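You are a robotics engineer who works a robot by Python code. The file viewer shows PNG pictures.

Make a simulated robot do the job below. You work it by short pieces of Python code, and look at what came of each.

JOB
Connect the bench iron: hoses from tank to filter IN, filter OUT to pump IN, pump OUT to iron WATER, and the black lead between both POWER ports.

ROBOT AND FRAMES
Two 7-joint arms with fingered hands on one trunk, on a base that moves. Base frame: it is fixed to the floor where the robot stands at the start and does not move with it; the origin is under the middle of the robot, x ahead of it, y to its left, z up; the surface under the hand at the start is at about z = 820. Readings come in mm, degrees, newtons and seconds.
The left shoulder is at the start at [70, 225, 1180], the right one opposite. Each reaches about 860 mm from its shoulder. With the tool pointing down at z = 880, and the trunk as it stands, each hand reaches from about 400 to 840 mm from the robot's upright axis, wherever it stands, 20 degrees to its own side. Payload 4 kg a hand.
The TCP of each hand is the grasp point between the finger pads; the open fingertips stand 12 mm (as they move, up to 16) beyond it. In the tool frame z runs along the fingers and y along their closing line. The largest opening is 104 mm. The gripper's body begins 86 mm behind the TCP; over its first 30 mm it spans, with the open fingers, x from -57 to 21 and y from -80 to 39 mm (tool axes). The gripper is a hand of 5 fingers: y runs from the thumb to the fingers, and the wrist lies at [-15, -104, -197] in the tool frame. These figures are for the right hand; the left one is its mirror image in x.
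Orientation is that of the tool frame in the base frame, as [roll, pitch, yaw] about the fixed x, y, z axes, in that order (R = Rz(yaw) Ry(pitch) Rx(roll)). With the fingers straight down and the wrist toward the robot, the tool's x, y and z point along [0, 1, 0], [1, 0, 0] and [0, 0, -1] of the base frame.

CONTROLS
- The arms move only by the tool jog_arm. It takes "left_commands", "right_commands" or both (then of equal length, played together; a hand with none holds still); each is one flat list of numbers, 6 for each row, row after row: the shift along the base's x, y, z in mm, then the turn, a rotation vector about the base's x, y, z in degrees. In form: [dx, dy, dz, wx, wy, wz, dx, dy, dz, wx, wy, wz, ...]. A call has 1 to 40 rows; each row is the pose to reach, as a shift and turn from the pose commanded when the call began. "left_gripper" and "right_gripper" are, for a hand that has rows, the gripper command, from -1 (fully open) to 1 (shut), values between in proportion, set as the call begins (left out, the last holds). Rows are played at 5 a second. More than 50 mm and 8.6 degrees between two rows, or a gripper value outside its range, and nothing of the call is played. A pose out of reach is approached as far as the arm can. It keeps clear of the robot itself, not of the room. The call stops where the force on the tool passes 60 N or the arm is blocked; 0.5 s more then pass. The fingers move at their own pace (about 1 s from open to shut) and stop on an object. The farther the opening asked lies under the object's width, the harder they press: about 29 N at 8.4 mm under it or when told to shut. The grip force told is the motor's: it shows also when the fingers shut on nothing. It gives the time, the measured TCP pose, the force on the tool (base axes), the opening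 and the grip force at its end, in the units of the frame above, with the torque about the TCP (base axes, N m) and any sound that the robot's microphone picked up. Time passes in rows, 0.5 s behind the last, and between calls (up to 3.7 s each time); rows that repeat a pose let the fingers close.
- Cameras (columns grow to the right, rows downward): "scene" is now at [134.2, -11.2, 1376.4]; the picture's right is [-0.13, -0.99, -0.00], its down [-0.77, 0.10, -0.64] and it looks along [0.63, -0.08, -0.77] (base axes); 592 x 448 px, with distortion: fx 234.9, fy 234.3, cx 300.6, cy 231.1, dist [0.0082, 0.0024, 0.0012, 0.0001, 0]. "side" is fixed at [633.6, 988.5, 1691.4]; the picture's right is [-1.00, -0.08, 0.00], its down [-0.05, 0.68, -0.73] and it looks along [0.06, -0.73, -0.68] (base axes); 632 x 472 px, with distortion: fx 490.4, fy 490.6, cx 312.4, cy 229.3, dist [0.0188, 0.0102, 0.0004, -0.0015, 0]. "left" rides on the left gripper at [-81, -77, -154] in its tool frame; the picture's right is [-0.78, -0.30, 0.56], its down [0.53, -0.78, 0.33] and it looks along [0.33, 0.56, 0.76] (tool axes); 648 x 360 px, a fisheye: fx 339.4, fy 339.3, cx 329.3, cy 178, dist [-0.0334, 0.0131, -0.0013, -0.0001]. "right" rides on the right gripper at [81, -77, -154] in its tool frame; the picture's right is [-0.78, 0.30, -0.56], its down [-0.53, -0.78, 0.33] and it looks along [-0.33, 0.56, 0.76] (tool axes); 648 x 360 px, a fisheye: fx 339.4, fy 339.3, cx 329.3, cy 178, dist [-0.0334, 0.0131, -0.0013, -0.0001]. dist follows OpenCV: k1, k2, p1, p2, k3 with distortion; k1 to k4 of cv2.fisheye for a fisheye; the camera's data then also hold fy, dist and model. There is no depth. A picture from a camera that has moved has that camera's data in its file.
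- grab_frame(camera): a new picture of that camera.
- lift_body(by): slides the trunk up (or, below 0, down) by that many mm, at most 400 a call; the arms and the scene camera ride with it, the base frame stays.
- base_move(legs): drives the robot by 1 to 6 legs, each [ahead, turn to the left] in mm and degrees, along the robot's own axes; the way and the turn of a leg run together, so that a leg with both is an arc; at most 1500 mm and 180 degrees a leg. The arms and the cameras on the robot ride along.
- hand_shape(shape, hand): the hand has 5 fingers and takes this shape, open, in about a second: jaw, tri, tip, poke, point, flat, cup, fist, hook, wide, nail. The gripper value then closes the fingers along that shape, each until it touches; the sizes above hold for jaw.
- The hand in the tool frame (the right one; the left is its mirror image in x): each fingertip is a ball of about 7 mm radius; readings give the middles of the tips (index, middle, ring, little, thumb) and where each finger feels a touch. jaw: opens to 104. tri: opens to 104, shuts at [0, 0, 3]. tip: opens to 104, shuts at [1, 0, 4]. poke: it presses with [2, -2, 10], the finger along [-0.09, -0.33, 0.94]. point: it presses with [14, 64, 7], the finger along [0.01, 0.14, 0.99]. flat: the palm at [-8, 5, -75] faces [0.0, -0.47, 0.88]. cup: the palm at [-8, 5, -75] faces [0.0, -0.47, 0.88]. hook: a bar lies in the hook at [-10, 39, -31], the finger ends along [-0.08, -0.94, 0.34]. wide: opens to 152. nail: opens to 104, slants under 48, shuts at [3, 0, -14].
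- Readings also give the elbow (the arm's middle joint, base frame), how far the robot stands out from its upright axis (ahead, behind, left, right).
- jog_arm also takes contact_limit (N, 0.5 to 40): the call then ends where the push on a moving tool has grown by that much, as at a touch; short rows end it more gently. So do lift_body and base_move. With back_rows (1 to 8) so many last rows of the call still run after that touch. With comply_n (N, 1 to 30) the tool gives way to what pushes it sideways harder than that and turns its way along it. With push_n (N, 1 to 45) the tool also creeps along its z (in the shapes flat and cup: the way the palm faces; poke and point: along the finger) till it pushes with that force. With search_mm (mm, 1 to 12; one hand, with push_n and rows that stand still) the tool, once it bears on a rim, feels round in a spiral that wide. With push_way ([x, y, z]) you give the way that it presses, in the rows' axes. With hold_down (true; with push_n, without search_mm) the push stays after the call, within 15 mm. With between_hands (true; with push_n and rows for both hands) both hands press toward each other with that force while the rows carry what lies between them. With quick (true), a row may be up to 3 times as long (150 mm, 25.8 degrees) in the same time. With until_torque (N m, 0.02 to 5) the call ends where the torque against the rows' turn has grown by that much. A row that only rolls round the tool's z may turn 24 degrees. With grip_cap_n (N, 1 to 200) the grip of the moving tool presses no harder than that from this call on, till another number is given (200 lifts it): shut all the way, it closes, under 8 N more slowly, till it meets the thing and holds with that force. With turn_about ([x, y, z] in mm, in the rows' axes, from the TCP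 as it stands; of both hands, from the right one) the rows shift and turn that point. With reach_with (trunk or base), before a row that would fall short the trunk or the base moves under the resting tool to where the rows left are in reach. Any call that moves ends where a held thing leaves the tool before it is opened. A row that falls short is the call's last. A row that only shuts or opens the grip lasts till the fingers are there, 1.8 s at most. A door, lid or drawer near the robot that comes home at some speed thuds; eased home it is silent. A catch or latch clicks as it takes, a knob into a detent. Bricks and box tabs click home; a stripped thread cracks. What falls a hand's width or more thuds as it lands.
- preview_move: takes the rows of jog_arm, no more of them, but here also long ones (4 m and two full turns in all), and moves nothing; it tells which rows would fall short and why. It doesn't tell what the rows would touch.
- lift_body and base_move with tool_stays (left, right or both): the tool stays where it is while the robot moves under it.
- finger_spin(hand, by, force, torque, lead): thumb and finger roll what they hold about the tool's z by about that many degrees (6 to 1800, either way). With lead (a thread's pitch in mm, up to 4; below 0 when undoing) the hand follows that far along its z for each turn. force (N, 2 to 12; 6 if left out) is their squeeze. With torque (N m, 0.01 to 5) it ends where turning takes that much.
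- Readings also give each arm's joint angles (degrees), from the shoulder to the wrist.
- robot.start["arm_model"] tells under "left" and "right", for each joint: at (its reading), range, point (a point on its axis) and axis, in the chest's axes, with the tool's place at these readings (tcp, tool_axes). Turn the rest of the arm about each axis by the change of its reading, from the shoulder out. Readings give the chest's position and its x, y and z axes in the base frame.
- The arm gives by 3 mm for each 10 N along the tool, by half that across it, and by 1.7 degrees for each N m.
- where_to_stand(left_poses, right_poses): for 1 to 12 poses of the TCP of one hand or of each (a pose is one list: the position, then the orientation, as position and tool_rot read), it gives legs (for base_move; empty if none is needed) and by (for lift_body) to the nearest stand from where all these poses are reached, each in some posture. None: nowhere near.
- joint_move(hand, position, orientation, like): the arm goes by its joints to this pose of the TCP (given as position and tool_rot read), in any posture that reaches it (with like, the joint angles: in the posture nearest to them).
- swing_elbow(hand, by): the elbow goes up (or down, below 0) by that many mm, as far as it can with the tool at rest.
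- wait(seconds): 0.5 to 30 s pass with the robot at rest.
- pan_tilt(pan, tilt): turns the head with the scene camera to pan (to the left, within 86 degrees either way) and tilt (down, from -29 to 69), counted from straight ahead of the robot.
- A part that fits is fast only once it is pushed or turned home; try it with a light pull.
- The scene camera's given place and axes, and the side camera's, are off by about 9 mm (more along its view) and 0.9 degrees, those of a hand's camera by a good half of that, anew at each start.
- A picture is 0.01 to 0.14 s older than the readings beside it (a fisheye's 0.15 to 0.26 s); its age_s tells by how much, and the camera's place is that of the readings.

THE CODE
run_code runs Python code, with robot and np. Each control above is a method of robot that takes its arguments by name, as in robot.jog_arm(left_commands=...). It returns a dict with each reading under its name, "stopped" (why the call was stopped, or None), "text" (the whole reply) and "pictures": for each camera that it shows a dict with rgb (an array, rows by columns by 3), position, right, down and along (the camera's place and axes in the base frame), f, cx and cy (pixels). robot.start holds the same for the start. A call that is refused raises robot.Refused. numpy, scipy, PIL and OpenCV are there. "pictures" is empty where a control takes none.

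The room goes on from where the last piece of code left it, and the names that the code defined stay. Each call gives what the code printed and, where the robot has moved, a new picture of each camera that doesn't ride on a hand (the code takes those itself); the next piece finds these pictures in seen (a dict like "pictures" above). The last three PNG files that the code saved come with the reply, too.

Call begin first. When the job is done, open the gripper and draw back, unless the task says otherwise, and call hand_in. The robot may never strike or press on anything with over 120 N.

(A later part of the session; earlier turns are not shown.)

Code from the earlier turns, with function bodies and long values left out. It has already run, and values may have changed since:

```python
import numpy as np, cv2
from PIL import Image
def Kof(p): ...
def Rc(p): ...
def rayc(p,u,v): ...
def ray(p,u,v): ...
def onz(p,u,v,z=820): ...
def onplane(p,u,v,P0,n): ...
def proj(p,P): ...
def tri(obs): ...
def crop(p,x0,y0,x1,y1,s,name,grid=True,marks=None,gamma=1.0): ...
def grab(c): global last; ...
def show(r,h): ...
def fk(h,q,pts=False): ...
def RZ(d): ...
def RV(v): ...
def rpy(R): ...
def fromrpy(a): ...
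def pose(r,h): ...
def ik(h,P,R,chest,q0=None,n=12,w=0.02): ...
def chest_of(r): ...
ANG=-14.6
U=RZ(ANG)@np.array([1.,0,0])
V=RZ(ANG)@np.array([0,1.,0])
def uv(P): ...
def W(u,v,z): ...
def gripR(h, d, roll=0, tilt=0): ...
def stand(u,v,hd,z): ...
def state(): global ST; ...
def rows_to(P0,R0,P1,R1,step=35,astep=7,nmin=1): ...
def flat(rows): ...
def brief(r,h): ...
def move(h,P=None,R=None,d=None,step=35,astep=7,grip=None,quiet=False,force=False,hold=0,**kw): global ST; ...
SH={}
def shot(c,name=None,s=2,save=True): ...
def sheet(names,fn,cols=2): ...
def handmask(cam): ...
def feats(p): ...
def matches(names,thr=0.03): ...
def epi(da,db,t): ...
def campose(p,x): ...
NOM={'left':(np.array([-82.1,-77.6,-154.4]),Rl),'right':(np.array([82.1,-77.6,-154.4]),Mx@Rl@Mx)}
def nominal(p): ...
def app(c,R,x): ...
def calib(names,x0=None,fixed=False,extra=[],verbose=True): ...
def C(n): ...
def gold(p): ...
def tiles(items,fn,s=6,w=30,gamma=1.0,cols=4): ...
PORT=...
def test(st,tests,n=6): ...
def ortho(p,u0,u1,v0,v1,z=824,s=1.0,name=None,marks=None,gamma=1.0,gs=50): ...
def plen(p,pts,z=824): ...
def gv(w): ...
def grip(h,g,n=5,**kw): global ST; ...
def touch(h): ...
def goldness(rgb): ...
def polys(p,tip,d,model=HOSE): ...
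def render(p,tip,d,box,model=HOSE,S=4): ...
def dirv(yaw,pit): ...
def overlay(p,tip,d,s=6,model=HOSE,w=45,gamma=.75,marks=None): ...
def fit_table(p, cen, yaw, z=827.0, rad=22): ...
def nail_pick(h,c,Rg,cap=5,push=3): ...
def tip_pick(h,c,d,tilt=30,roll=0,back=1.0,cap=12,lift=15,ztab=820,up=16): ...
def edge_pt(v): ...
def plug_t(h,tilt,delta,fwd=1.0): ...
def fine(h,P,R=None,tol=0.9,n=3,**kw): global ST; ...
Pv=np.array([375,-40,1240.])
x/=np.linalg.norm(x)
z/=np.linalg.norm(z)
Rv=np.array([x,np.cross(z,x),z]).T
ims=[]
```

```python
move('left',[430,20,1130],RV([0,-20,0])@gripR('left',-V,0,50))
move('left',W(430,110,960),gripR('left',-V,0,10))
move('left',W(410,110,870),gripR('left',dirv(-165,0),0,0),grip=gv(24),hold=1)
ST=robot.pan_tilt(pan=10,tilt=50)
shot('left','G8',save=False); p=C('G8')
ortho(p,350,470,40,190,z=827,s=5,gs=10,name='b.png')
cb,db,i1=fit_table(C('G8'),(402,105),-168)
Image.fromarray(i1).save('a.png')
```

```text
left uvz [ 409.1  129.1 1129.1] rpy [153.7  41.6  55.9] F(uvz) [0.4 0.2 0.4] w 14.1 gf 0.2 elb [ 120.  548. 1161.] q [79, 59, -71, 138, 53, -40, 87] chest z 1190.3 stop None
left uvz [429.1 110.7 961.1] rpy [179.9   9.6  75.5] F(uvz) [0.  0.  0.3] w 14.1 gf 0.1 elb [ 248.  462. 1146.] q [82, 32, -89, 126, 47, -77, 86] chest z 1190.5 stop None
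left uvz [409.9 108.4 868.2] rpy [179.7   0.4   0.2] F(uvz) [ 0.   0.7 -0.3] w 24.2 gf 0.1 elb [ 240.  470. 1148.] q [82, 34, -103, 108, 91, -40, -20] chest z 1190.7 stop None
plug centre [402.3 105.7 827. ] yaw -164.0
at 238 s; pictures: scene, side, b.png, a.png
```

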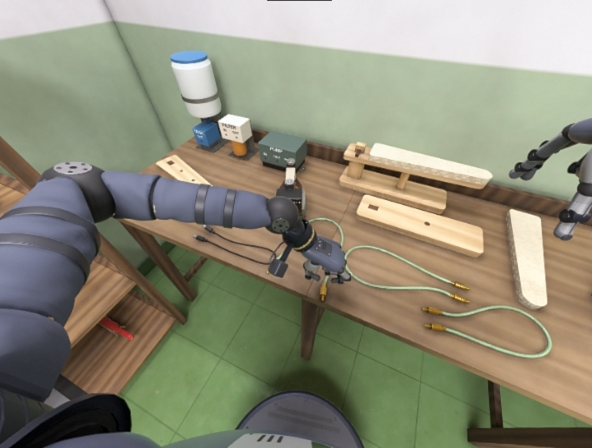

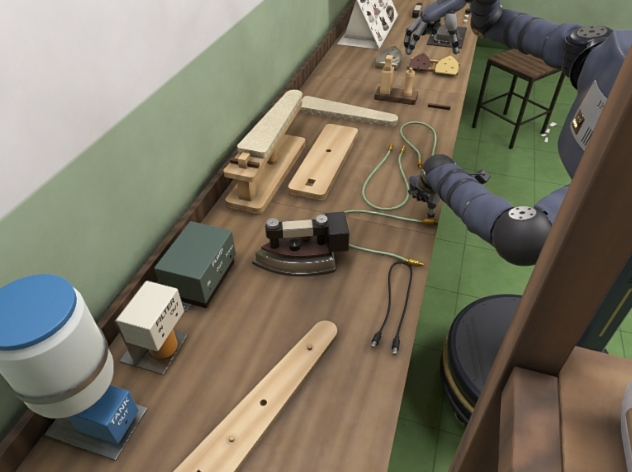

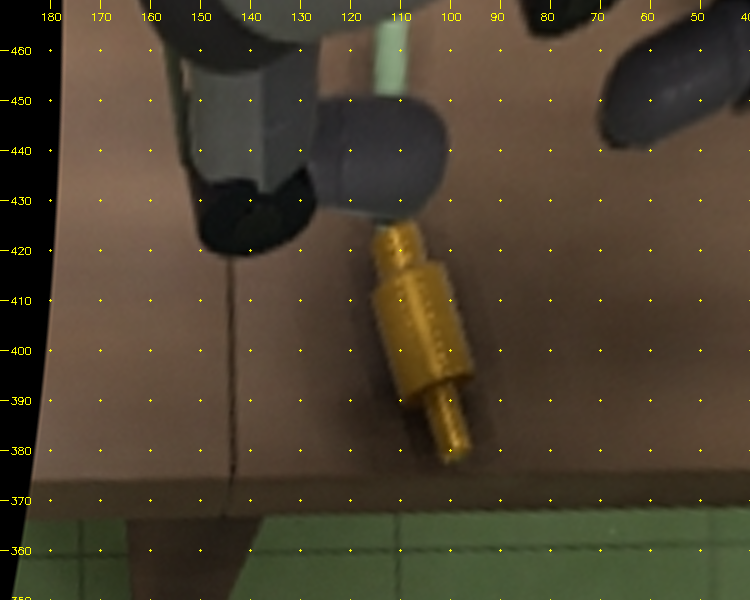

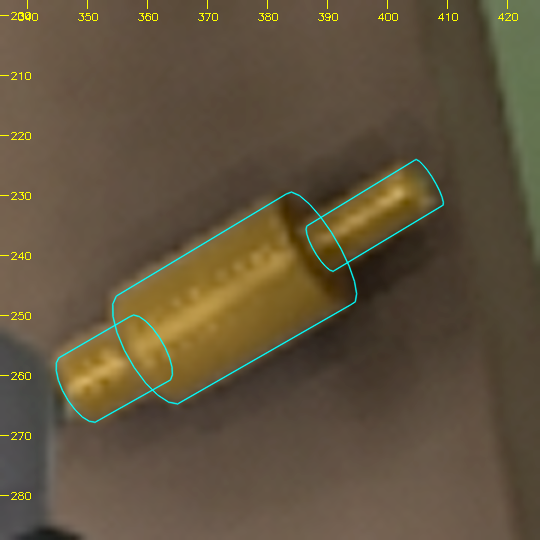

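```python
NAIL={'left':np.array([-2.8,-0.7,-14.5]),'right':np.array([2.8,-0.7,-14.5])}
def nail_pick(h,c,d,cap=5,push=3,back=0.5,lift=8,tilt=0):
    Rg=gripR(h,d,0,tilt); P=c-back*d-Rg@NAIL[h]
    move(h,P+[0,0,14],Rg,hold=1,step=20); fine(h,P+[0,0,14],Rg)
    move(h,d=[0,0,-18],step=3,contact_limit=2.5); touch(h)
    P1,R1=pose(ST,h); print('  ball centres at',uv(P1+R1@NAIL[h]))
    if (P1+R1@NAIL[h])[2]>c[2]+5: print('HIGH TOUCH'); shot(h,'G5'); return False
    shot(h,'G5',save=False)
    grip(h,1,n=8,grip_cap_n=cap,push_n=push,push_way=[0,0,-1])
    shot(h,'G6',save=False)
    move(h,d=[0,0,lift],step=4,hold=1); touch(h)
    shot(h,'G7',save=False)
    x0=265 if h=='left' else 273
    Image.fromarray(np.hstack([crop(SH[n],x0,180,x0+120,300,4,None,gamma=.7) for n in ['G5','G6','G7']])).save('a.png')
    return ST[h+'_gripper_width']>3
ok=nail_pick('left',cb,db); print(ok)
if ok:
    ims=[]
    for cap in (12,20,200):
        grip('left',1,n=6,grip_cap_n=cap); ims.append(shot('left')['rgb'])
    Image.fromarray(np.hstack([crop(i,265,180,385,300,4,None,gamma=.7) for i in ims])).save('b.png')
```

```text
left uvz [407.  105.8 826.9] rpy [-179.6   -0.1    1.4] F(uvz) [-0.8 -0.3 -1.1] w 24.2 gf 0.0 elb [ 242.  459. 1128.] q [79, 32, -106, 106, 85, -36, -18] chest z 1192.3 stop None
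  fine 2 err [-0.9 -0.8 -0.6]
left uvz [406.8 105.2 813.5] rpy [179.7  -0.1   1.4] F(uvz) [-0.1 -0.   1.6] w 24.4 gf 0.1 elb [ 244.  458. 1118.] q [77, 32, -107, 105, 84, -34, -19] chest z 1192.2 stop stopped in row 6 (left hand): the force on the tool changed by as much as was asked; the commanded pose now lies on the row's line, as far along as the tool got
  tips [-2.5, 19.2, -14.4] [-2.9, -19.6, -14.2] touch [[-5.9, 14.6, -6.2], None, None, None, None]
  ball centres at [403.9 105.2 828. ]
left uvz [406.7 105.3 813.1] rpy [179.7  -0.1   1.4] F(uvz) [ 0.  -0.1  2.2] w 11.2 gf 4.7 elb [ 242.  462. 1118.] q [76, 32, -107, 105, 84, -34, -19] chest z 1192.3 stop None
  tips [[-2.5, 11.5, -14.5], [9.4, -2.4, -57.1]] [-2.5, -14.5, -15.8] touch [[-4.2, 10.4, -12.2], None, None, None, [-2.9, -7.2, -15.9]]
left uvz [406.  105.5 819.1] rpy [179.7  -0.1   1.4] F(uvz) [-0.4  0.4  0.2] w 10.8 gf 4.8 elb [ 242.  464. 1125.] q [77, 32, -106, 106, 84, -35, -18] chest z 1192.2 stop None
  tips [-2.5, 11.5, -14.5] [-2.5, -14.5, -15.8] touch [[-2.2, 7.6, -13.2], None, None, None, [-2.8, -7.5, -15.5]]
True
left uvz [406.3 105.5 819. ] rpy [179.8  -0.1   1.4] F(uvz) [-0.1  0.6 -1.2] w 9.5 gf 12.1 elb [ 242.  464. 1125.] q [77, 32, -106, 106, 84, -35, -18] chest z 1192.3 stop None
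  tips [[-3.6, 12.1, -13.8], [9.2, -1.8, -58.0]] [-2.6, -13.3, -16.2] touch [[-4.3, 7.3, -14.1], None, None, None, [-1.9, -8.2, -14.6]]
left uvz [406.4 105.6 819. ] rpy [179.8  -0.1   1.4] F(uvz) [-0.6 -0.7 -0.2] w 8.5 gf 20.2 elb [ 242.  464. 1125.] q [77, 32, -106, 106, 84, -35, -18] chest z 1192.3 stop None
  tips [[-3.3, 10.3, -13.9], [9.2, -1.8, -58.0]] [-1.6, -12.6, -16.1] touch [[-2.9, 6.6, -13.7], None, None, None, [-2.9, -8.6, -14.7]]
left uvz [406.4 105.6 819. ] rpy [179.8  -0.1   1.4] F(uvz) [-1.2  1.1 -0.1] w 7.9 gf 28.7 elb [ 242.  464. 1125.] q [77, 32, -106, 106, 84, -35, -18] chest z 1192.3 stop None
  tips [[-3.3, 10.3, -13.9], [9.2, -1.8, -58.0]] [-3.4, -13.4, -16.3] touch [[-2.4, 6.6, -14.0], None, None, None, [-3.2, -7.6, -15.6]]
at 253 s; pictures: scene, side, a.png, b.png
```

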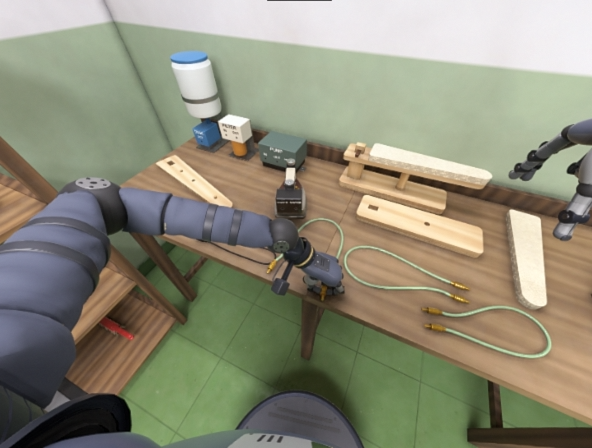

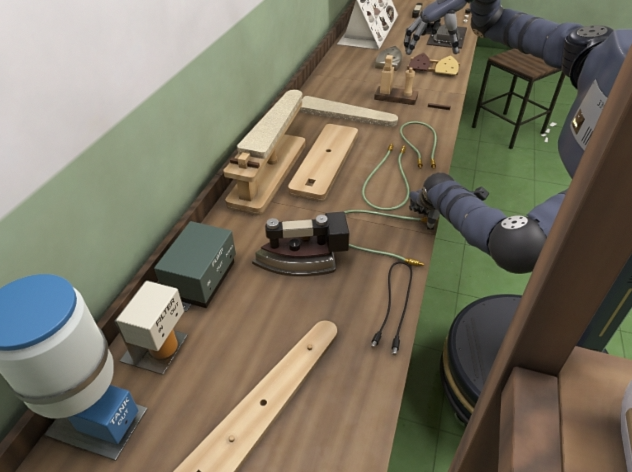

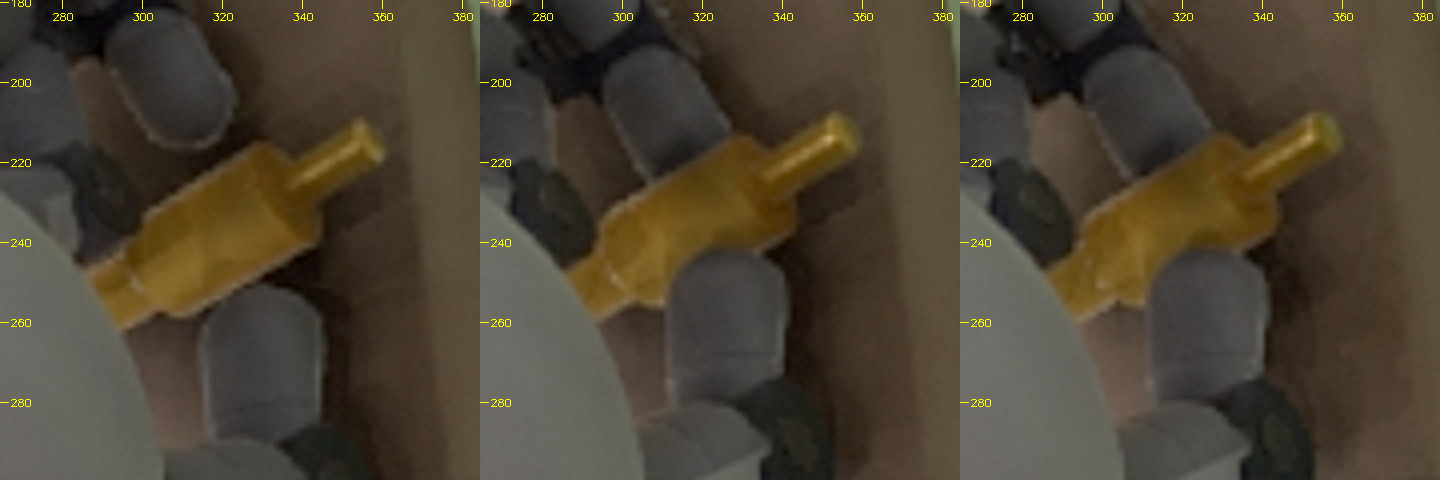

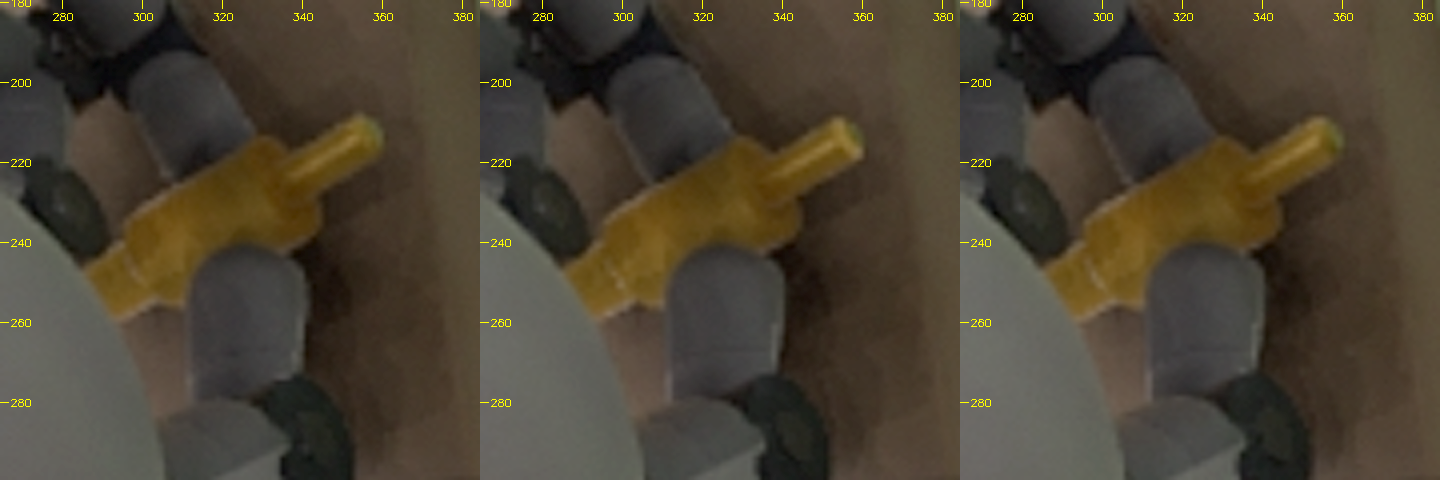

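```python
move('left',d=[0,0,-9],step=3,contact_limit=2.5); touch('left')
grip('left',gv(24),n=4)
move('left',d=[0,0,40])
def cylpts(u,v,r,z): return np.array([W(u+r*np.cos(t),v+r*np.sin(t),z) for t in np.linspace(0,2*np.pi,24)])
X,e=tri([(C('L1'),46.5,64),(C('L2'),16,52),(SH['Hnail'],119,165)]); print(uv(X),e)
mk=np.r_[cylpts(880,841,70,960),cylpts(880,841,70,1120)]
Image.fromarray(np.hstack([crop(C('L1'),20,20,170,160,4,None,marks=proj(C('L1'),mk)),crop(SH['Hnail'],60,130,210,270,4,None,marks=proj(SH['Hnail'],mk))])).save('a.png')
p=shot('scene'); P,R=pose(ST,'left'); cpos=P+R@NOM['left'][0]; q=proj(p,cpos)[0]; print(q,np.linalg.norm(cpos-p['position']))
p2=SH['Hnail']; P2,R2=pose(p2['st'],'left'); c2=P2+R2@NOM['left'][0]; q2=proj(p2,c2)[0]; print(q2,np.linalg.norm(c2-p2['position']))
ax=lambda c,R: [c]+[c+25*R[:,i] for i in range(3)]
Image.fromarray(np.hstack([crop(p,q[0]-50,q[1]-60,q[0]+60,q[1]+40,6,None,marks=proj(p,ax(cpos,R)),gamma=.6),crop(p2,q2[0]-50,q2[1]-60,q2[0]+60,q2[1]+40,6,None,marks=proj(p2,ax(c2,R2)),gamma=.6)])).save('b.png')
```

```text
left uvz [407.6 104.7 813.7] rpy [179.7  -0.1   1.4] F(uvz) [0.4 0.3 0.5] w 7.9 gf 28.8 elb [ 243.  459. 1119.] q [76, 32, -106, 105, 84, -35, -19] chest z 1192.3 stop stopped in row 3 (left hand): the force on the tool changed by as much as was asked; the commanded pose now lies on the row's line, as far along as the tool got
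  tips [-3.3, 10.3, -13.9] [-3.4, -13.4, -16.3] touch [[-2.4, 7.3, -13.5], None, None, None, [-2.8, -7.9, -16.1]]
left uvz [407.1 105.  813.9] rpy [179.8  -0.1   1.4] F(uvz) [ 0.5 -0.8  0.9] w 24.0 gf 0.1 elb [ 243.  459. 1119.] q [76, 32, -106, 105, 84, -35, -19] chest z 1192.3 stop None
  tips [[-2.4, 18.5, -13.6], [8.8, -4.1, -47.4]] [-2.7, -19.4, -15.5] touch [[-6.2, 15.1, -6.0], None, None, None, None]
left uvz [407.7 104.1 854. ] rpy [179.8  -0.1   1.4] F(uvz) [-0.5  0.8 -0.4] w 24.0 gf 0.0 elb [ 241.  468. 1139.] q [80, 33, -104, 108, 86, -38, -16] chest z 1192.2 stop None
[ 875.5  825.5 1149.1] [1.  2.9 3.5]
[287.5 277.1] 435.55689089647177
[143.4 356.1] 276.01671115767397
at 258 s; pictures: scene, side, a.png, b.png
```

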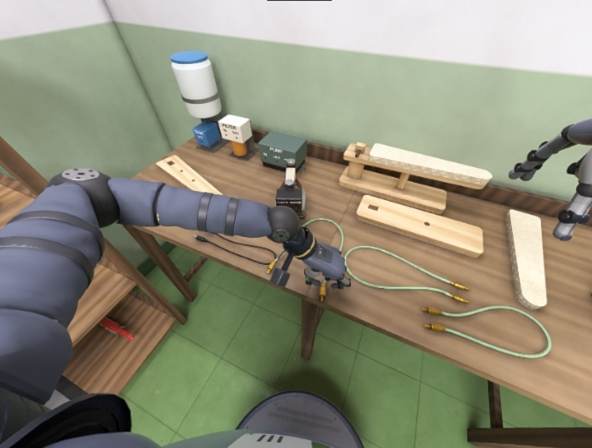

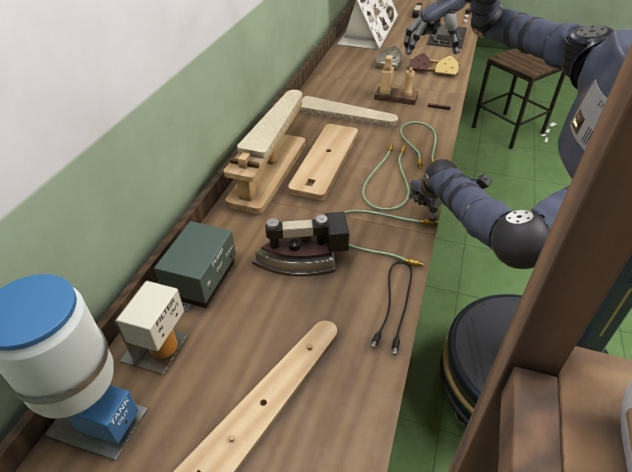

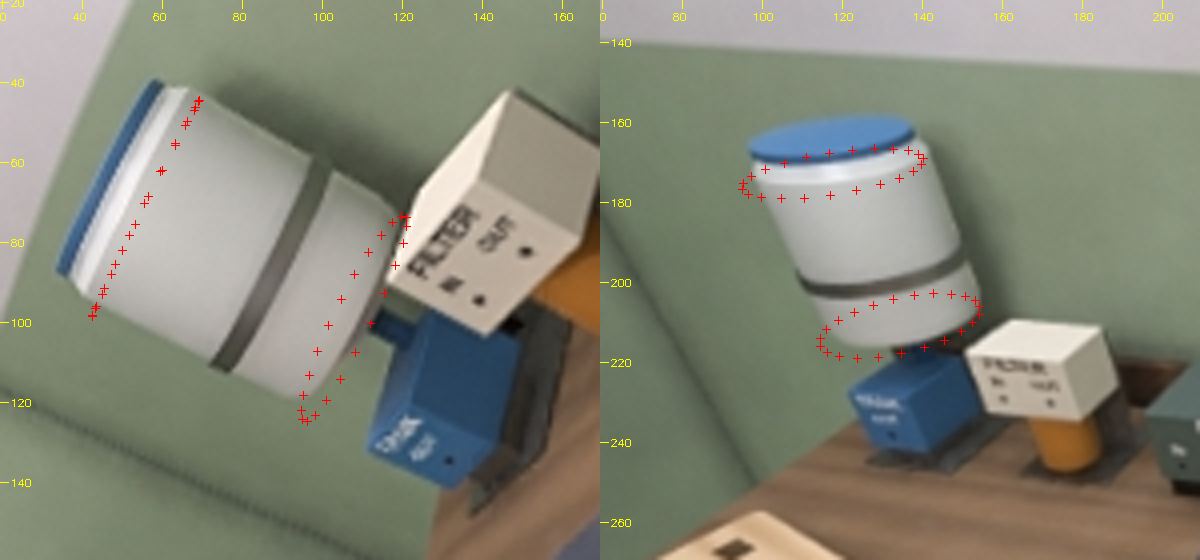

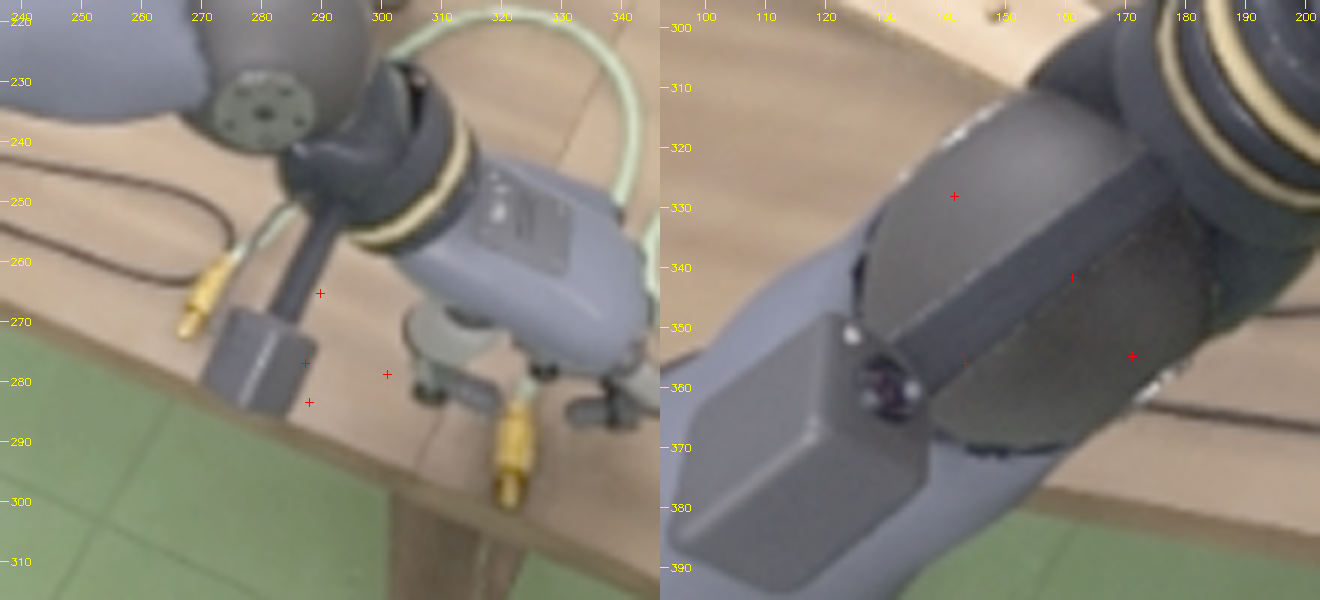

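```python
def nailP(h,c,R): return c-R@NAIL[h]
def mk(k,h,roll,tilt,d=U,back=12): 
    R=gripR(h,d,roll,tilt); return ('%s r%d t%d'%(k,roll,tilt),h,nailP(h,PORT[k]-back*d,R),R)
tests=[mk('tank','left',7,20),mk('fin','left',0,20),mk('fin','left',0,0),mk('fout','left',-20,20),mk('pin','left',-20,20),mk('pout','left',-25,20),mk('ppow','left',-30,20)]
R=gripR('left',dirv(-164,0),0,20); tests.append(('pick','left',nailP('left',W(402,105,827),R),R))
for st in [(110,330,0,1200),(110,350,-15,1230)]: test(st,tests,n=5)
```

```text
(110, 330, 0, 1200)
tank r7 t20 left [([45, 15, 7, 52, -34, -70, 86], 0, 38, [419.0, 640.0, 988.0]), ([48, 4, 29, 52, 127, 63, -103], 0, 27, [436.0, 590.0, 994.0])]
fin r0 t20 left [([85, 36, -104, 68, -129, 83, -42], 0, 32, [457.0, 733.0, 1173.0]), ([45, 1, 6, 68, -39, -89, 83], 0, 24, [429.0, 561.0, 982.0])]
fin r0 t0 left [([60, 8, -10, 43, -25, -101, 83], 0, 14, [474.0, 595.0, 1055.0]), ([65, -10, 40, 43, -75, -86, 71], 0, 13, [483.0, 511.0, 1075.0])]
fout r-20 t20 left [([82, 38, -92, 69, 62, -78, 135], 0, 37, [448.0, 745.0, 1160.0]), ([48, -3, 13, 69, -27, -95, 83], 0, 20, [439.0, 545.0, 995.0])]
pin r-20 t20 left [([52, 13, -41, 63, 15, -94, 125], 0, 21, [445.0, 615.0, 1012.0]), ([44, -12, 7, 63, -32, -90, 97], 0, 11, [420.0, 486.0, 983.0])]
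pout r-25 t20 left [([48, 2, -26, 61, 2, -94, 120], 0, 21, [438.0, 556.0, 994.0]), ([45, -16, 6, 61, -30, -90, 101], 0, 7, [419.0, 466.0, 990.0])]
ppow r-30 t20 left [([49, -2, -27, 58, 5, -93, 123], 0, 21, [442.0, 533.0, 999.0]), ([46, -19, 6, 58, -28, -89, 105], 0, 4, [419.0, 448.0, 999.0])]
pick left [([63, -1, -101, 92, 63, -40, 30], 0, 22, [473.0, 531.0, 1048.0]), ([35, -3, -72, 92, 48, -66, 9], 0, 20, [372.0, 521.0, 933.0])]
(110, 350, -15, 1230)
tank r7 t20 left [([26, 26, 18, 67, -27, -74, 87], 0, 41, [417.0, 654.0, 974.0]), ([36, 10, 44, 67, -49, -63, 71], 0, 33, [448.0, 568.0, 978.0])]
fin r0 t20 left [([35, 4, 25, 83, -44, -87, 77], 0, 27, [439.0, 528.0, 970.0]), ([60, 58, -71, 83, -145, 92, -43], 0, 19, [468.0, 766.0, 1139.0])]
fin r0 t0 left [([53, -3, 46, 65, -71, -87, 62], 0, 20, [499.0, 475.0, 1045.0]), ([96, -6, 128, 65, 23, 45, -98], 0, 17, [550.0, 448.0, 1251.0])]
fout r-20 t20 left [([58, 59, -64, 84, -130, 84, -42], 0, 31, [461.0, 773.0, 1139.0]), ([85, 61, -104, 84, 64, -72, 147], 0, 25, [479.0, 773.0, 1209.0])]
pin r-20 t20 left [([56, 42, -67, 78, -138, 87, -31], 0, 26, [499.0, 693.0, 1092.0]), ([32, 10, -2, 78, -12, -98, 109], 0, 17, [433.0, 554.0, 965.0])]
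pout r-25 t20 left [([68, 40, -86, 76, -125, 78, -22], 0, 37, [526.0, 674.0, 1133.0]), ([36, 17, -19, 76, 6, -98, 125], 0, 17, [453.0, 585.0, 984.0])]
ppow r-30 t20 left [([36, 7, -11, 74, -1, -97, 122], 0, 18, [447.0, 532.0, 976.0]), ([38, -15, 20, 74, -33, -90, 100], 0, 8, [420.0, 421.0, 987.0])]
pick left [([28, 7, -63, 97, 40, -63, 13], 0, 30, [396.0, 528.0, 942.0]), ([10, -7, -42, 97, -152, 76, 172], 0, 0, [290.0, 480.0, 911.0])]
at 258 s; pictures: none, as the robot has not moved
```

```python
move('left',W(450,130,1080),gripR('left',dirv(-130,0),0,10))
print(ST['stands out'])
def base(legs,**kw):
    global ST
    ST=robot.base_move(legs=legs,**kw); x,y,hd=ST['robot x, y, heading']
    print('base uv',uv([x,y,0])[:2],'heading',round(hd-ANG,1),'stop',ST['stopped']); return ST
def bpose():
    x,y,hd=ST['robot x, y, heading']; q=uv([x,y,0]); return q[0],q[1],hd-ANG
wrap=lambda a:(a+180)%360-180
u0,v0,h0=bpose(); tu,tv=105,340
dirh=np.degrees(np.arctan2(tv-v0,tu-u0))-180
base([[0,wrap(dirh-h0)]])
```

```text
left uvz [ 450.6  132.  1080.4] rpy [-179.9   10.1   35.5] F(uvz) [-0.1  0.2  0.3] w 24.0 gf 0.1 elb [ 219.  484. 1254.] q [103, 38, -91, 110, 99, -55, 21] chest z 1192.3 stop None
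[545.0, 270.0, 478.0, 580.0]
base uv [ 4.1 -2.7] heading -109.0 stop None
at 265 s; pictures: scene, side
```

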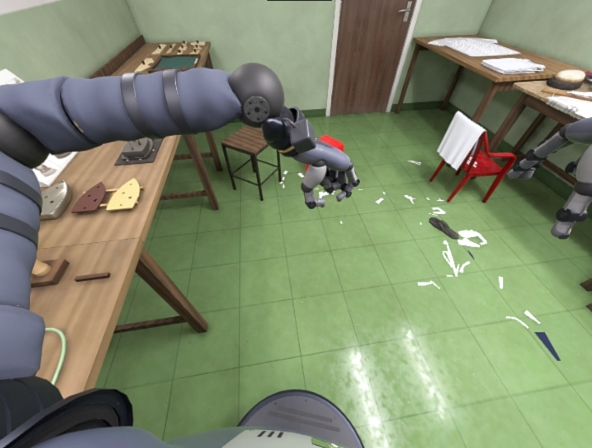

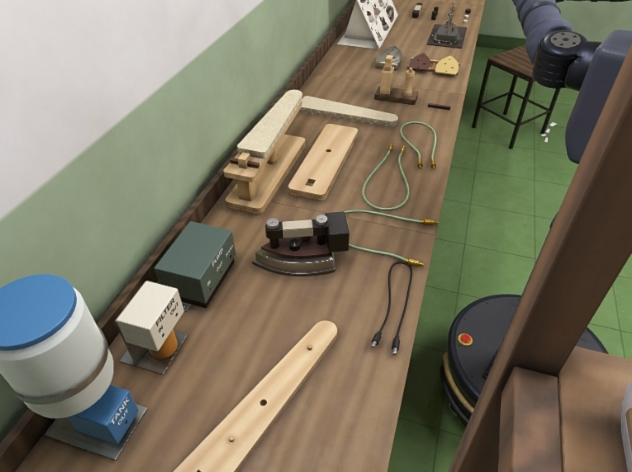

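```python
base([[-358,0]])
u0,v0,h0=bpose()
base([[0,wrap(-25-h0)]]); brief(ST,'left'); brief(ST,'right')
```

```text
base uv [117.8 335.2] heading -109.2 stop None
base uv [118.  341.1] heading -27.8 stop None
left uvz [ 541.5  136.1 1080.5] rpy [-179.9   10.1   -6.8] F(uvz) [-0.3  0.   0. ] w 24.0 gf 0.1 elb [ 606.  556. 1251.] q [103, 39, -91, 110, 99, -55, 21] chest z 1190.8 stop None
right uvz [ 380.9  -94.9 1175.7] rpy [180.    0.1  47.9] F(uvz) [0.8 0.5 0.5] w 102.0 gf 0.1 elb [ 110. -219. 1170.] q [78, 58, -34, 127, -103, 112, -126] chest z 1190.8 stop None
at 272 s; pictures: scene, side
```

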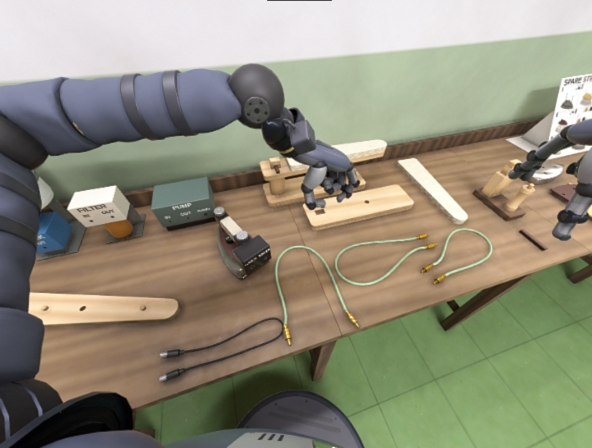

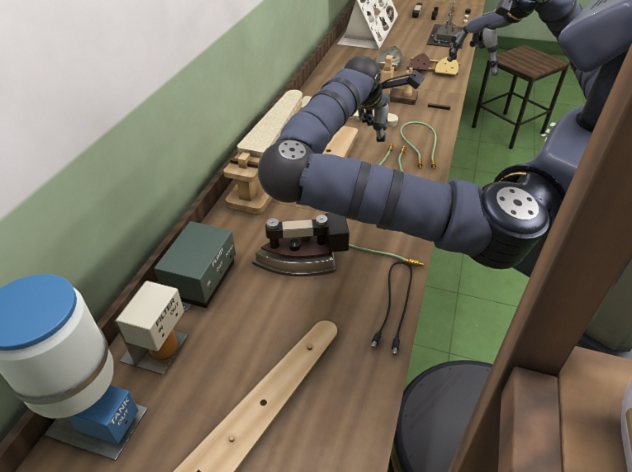

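```python
base([[0,15]])
ST=robot.pan_tilt(pan=25,tilt=45)
move('left',W(600,400,1080),gripR('left',dirv(-70,0),0,30))
move('left',W(650,560,1040),gripR('left',dirv(-25,0),-10,45))
shot('left','P1')
```

```text
base uv [114.9 340.9] heading -12.5 stop None
left uvz [ 601.9  399.7 1080.3] rpy [-179.8   30.1   95.5] F(uvz) [ 1.  -0.2  0.4] w 24.0 gf 0.1 elb [ 465.  777. 1238.] q [105, 61, -93, 142, 57, -83, 127] chest z 1192.5 stop None
PREVIEW: left hand would fall short: row 3, 4, 5 (row 3: joint 4 at its end (1 is at the shoulder); short by 21.0 mm and 6.0 degrees; another posture of the arm reaches the last pose; with reach_with the robot looks for a place from which the rows are in reach)
Traceback (most recent call last):
  File "code45", line 5, in <module>
    move('left',W(650,560,1040),gripR('left',dirv(-25,0),-10,45))
    ~~~~^^^^^^^^^^^^^^^^^^^^^^^^^^^^^^^^^^^^^^^^^^^^^^^^^^^^^^^^^
  File "code8", line 15, in move
    print('PREVIEW:',pv['text'].split('\n')[0]); raise RuntimeError('preview short')
                                                 ^^^^^^^^^^^^^^^^^^^^^^^^^^^^^^^^^^^
RuntimeError: preview short
at 278 s; pictures: scene, side
```

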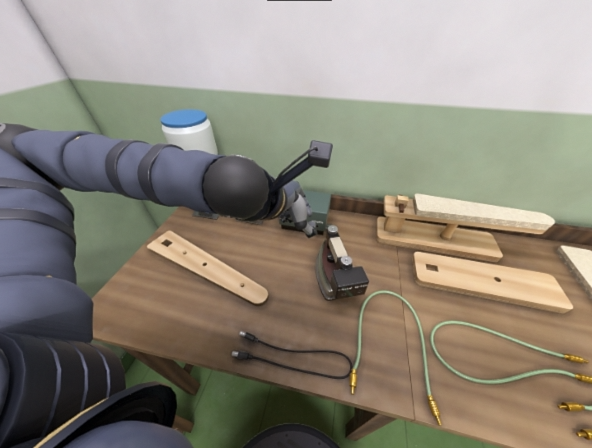

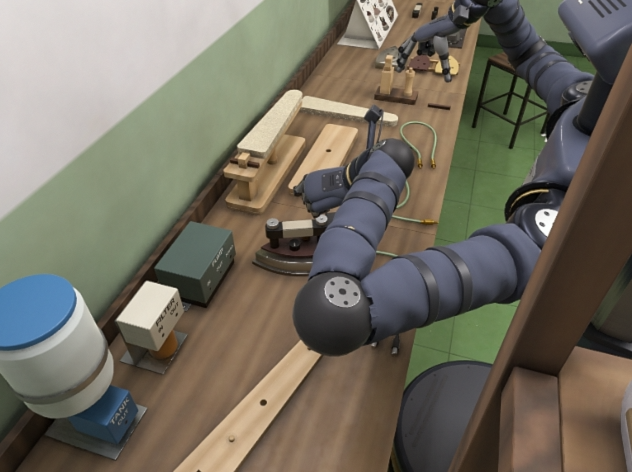

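```python
def swing(h,by):
    global ST
    ST=robot.swing_elbow(hand=h,by=by); brief(ST,h)
move('left',W(700,430,1070),gripR('left',dirv(-60,0),0,30))
swing('left',-180)
move('left',W(730,540,1040),gripR('left',dirv(-25,0),-10,40))
shot('left','P1')
```

```text
left uvz [ 700.3  431.3 1071.2] rpy [-180.    30.   105.4] F(uvz) [ 0.6 -0.6  0.9] w 24.0 gf 0.2 elb [ 472.  773. 1230.] q [101, 60, -95, 126, 52, -79, 123] chest z 1195.2 stop None
left uvz [ 700.5  430.7 1070.2] rpy [-180.    30.   105.4] F(uvz) [ 0.5 -1.   0.1] w 24.0 gf 0.0 elb [ 475.  716. 1054.] q [51, 44, -34, 126, 34, -104, 97] chest z 1196.2 stop None
left uvz [ 729.3  539.3 1040.4] rpy [-167.4   39.1  148.4] F(uvz) [-0.4 -0.4 -0.3] w 24.0 gf 0.0 elb [ 434.  747. 1028.] q [37, 48, -23, 124, 24, -108, 122] chest z 1196.3 stop None
at 283 s; pictures: scene, side, P1.png
```

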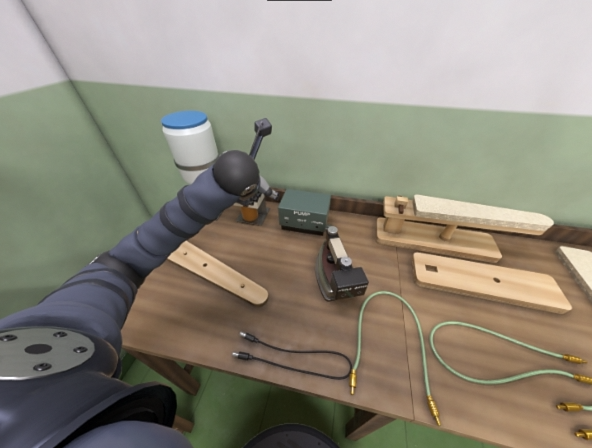

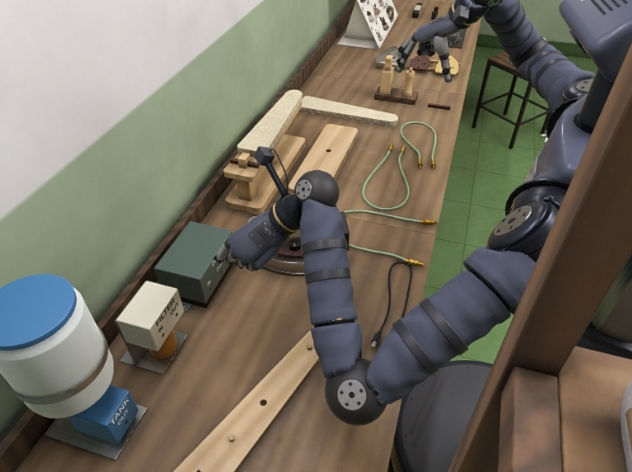

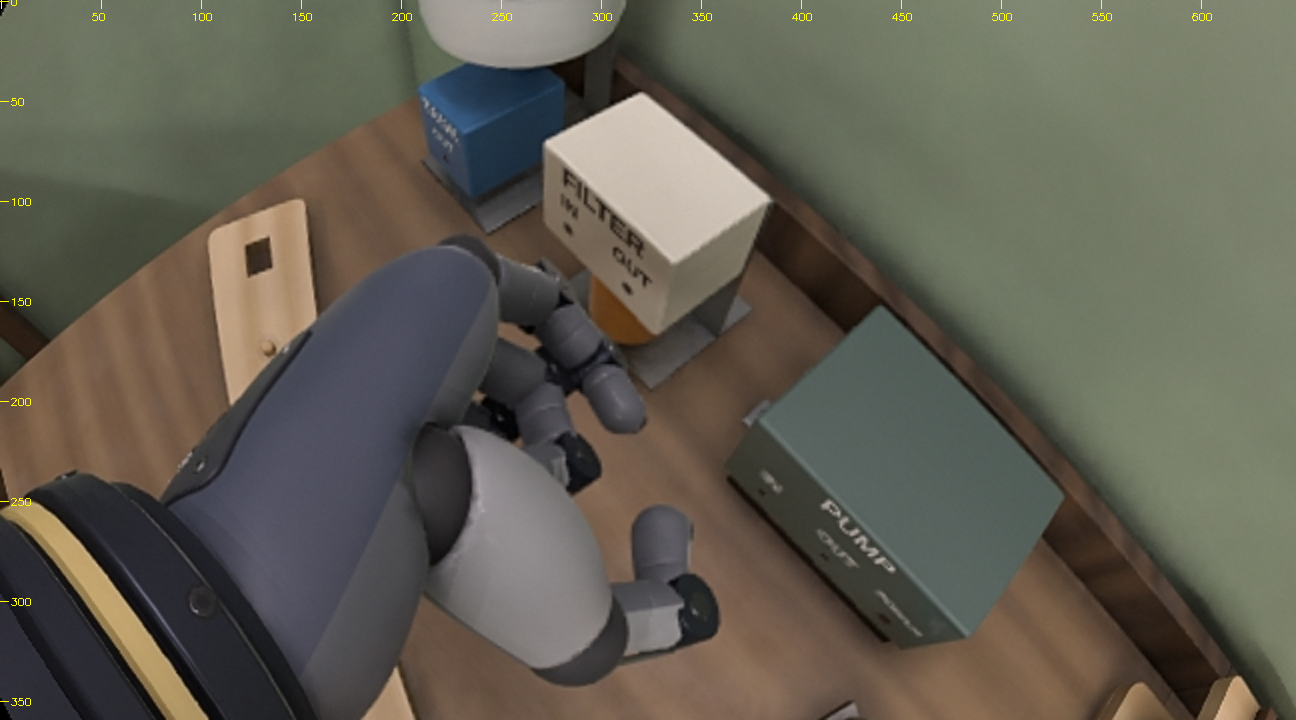

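```python
swing('left',-50)
views=[('P2',W(745,590,960),gripR('left',dirv(-15,0),-20,60)),('P3',W(745,620,915),gripR('left',dirv(-10,0),0,65)),('P4',W(750,730,950),gripR('left',dirv(-5,0),0,65)),('P5',W(765,860,905),gripR('left',dirv(5,0),5,60))]
for n,P,R in views:
    move('left',P,R,step=25,astep=5); shot('left',n,save=False)
    e=uv(ST['left_elbow'])
    if e[1]>740 and e[0]<420: print('elbow near shelf'); break
sheet([v[0] for v in views],'a.png')
```

```text
left uvz [ 729.3  538.8 1040.2] rpy [-167.3   39.1  148.4] F(uvz) [-0.1 -0.4 -0.1] w 24.0 gf 0.0 elb [434. 699. 978.] q [32, 36, -12, 124, 13, -112, 109] chest z 1197.0 stop None
left uvz [743.3 592.5 955.6] rpy [-144.    54.3 -178.7] F(uvz) [-0.6  0.2 -1. ] w 24.0 gf 0.1 elb [318. 699. 916.] q [6, 31, 1, 123, 0, -83, 128] chest z 1195.1 stop None
  off by 5.3
left uvz [745.9 618.1 917.2] rpy [-179.2   65.1  155.7] F(uvz) [-0.3  0.2  0.7] w 24.0 gf 0.1 elb [283. 700. 909.] q [-1, 30, -7, 116, -30, -71, 136] chest z 1195.5 stop None
left uvz [748.9 730.4 951.6] rpy [178.7  65.2 159.2] F(uvz) [ 0.5  0.3 -0.9] w 24.0 gf 0.0 elb [276. 747. 939.] q [-6, 38, 7, 115, -19, -68, 134] chest z 1196.2 stop None
elbow near shelf
at 290 s; pictures: scene, side, a.png
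```

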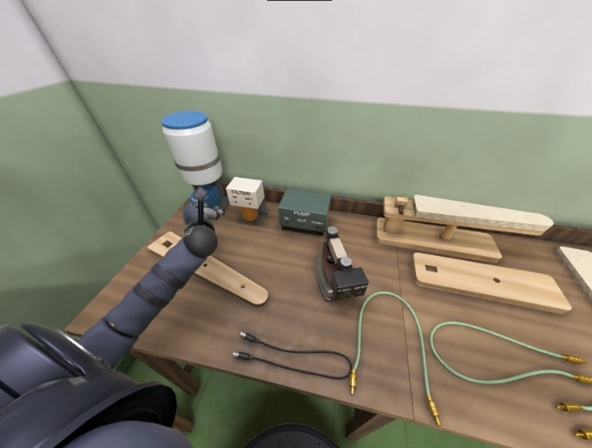

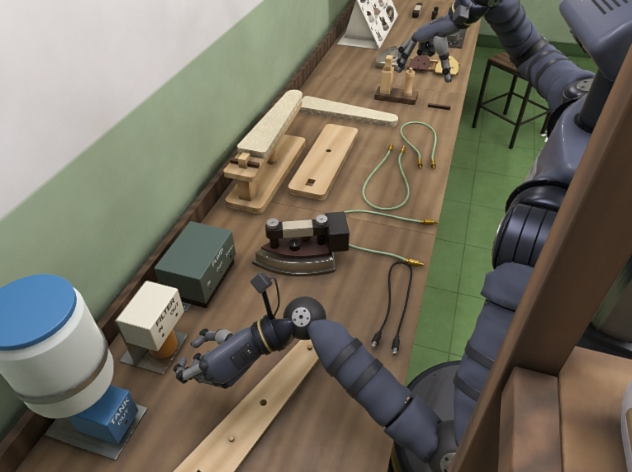

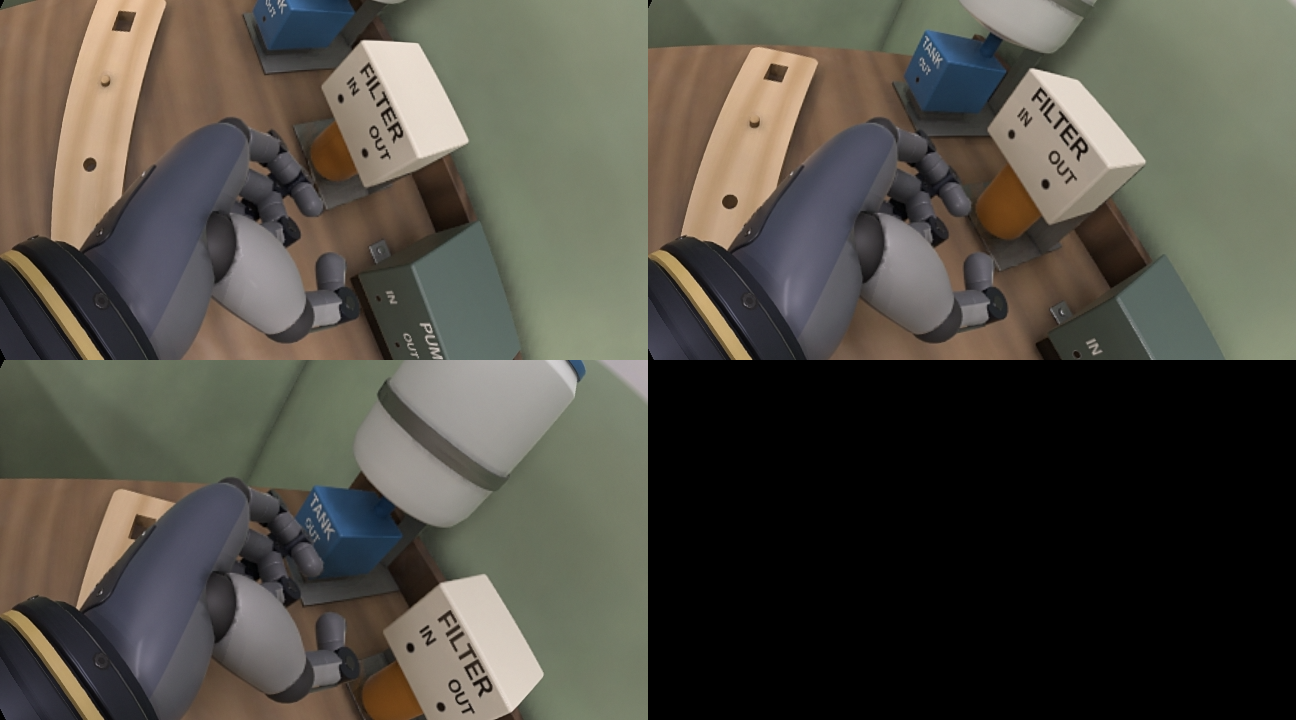

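```python
swing('left',-60)
ST=robot.pan_tilt(pan=70,tilt=45); p=shot('scene','SF')
Image.fromarray(ortho(p,-200,500,500,1000,z=960,s=1.5)).save('b.png')
```

```text
left uvz [747.9 730.2 951. ] rpy [178.5  65.1 159. ] F(uvz) [0.2 0.6 0.7] w 24.0 gf 0.0 elb [280. 646. 883.] q [0, 18, 19, 115, -21, -61, 111] chest z 1195.2 stop None
at 293 s; pictures: scene, side, SF.png, b.png
```

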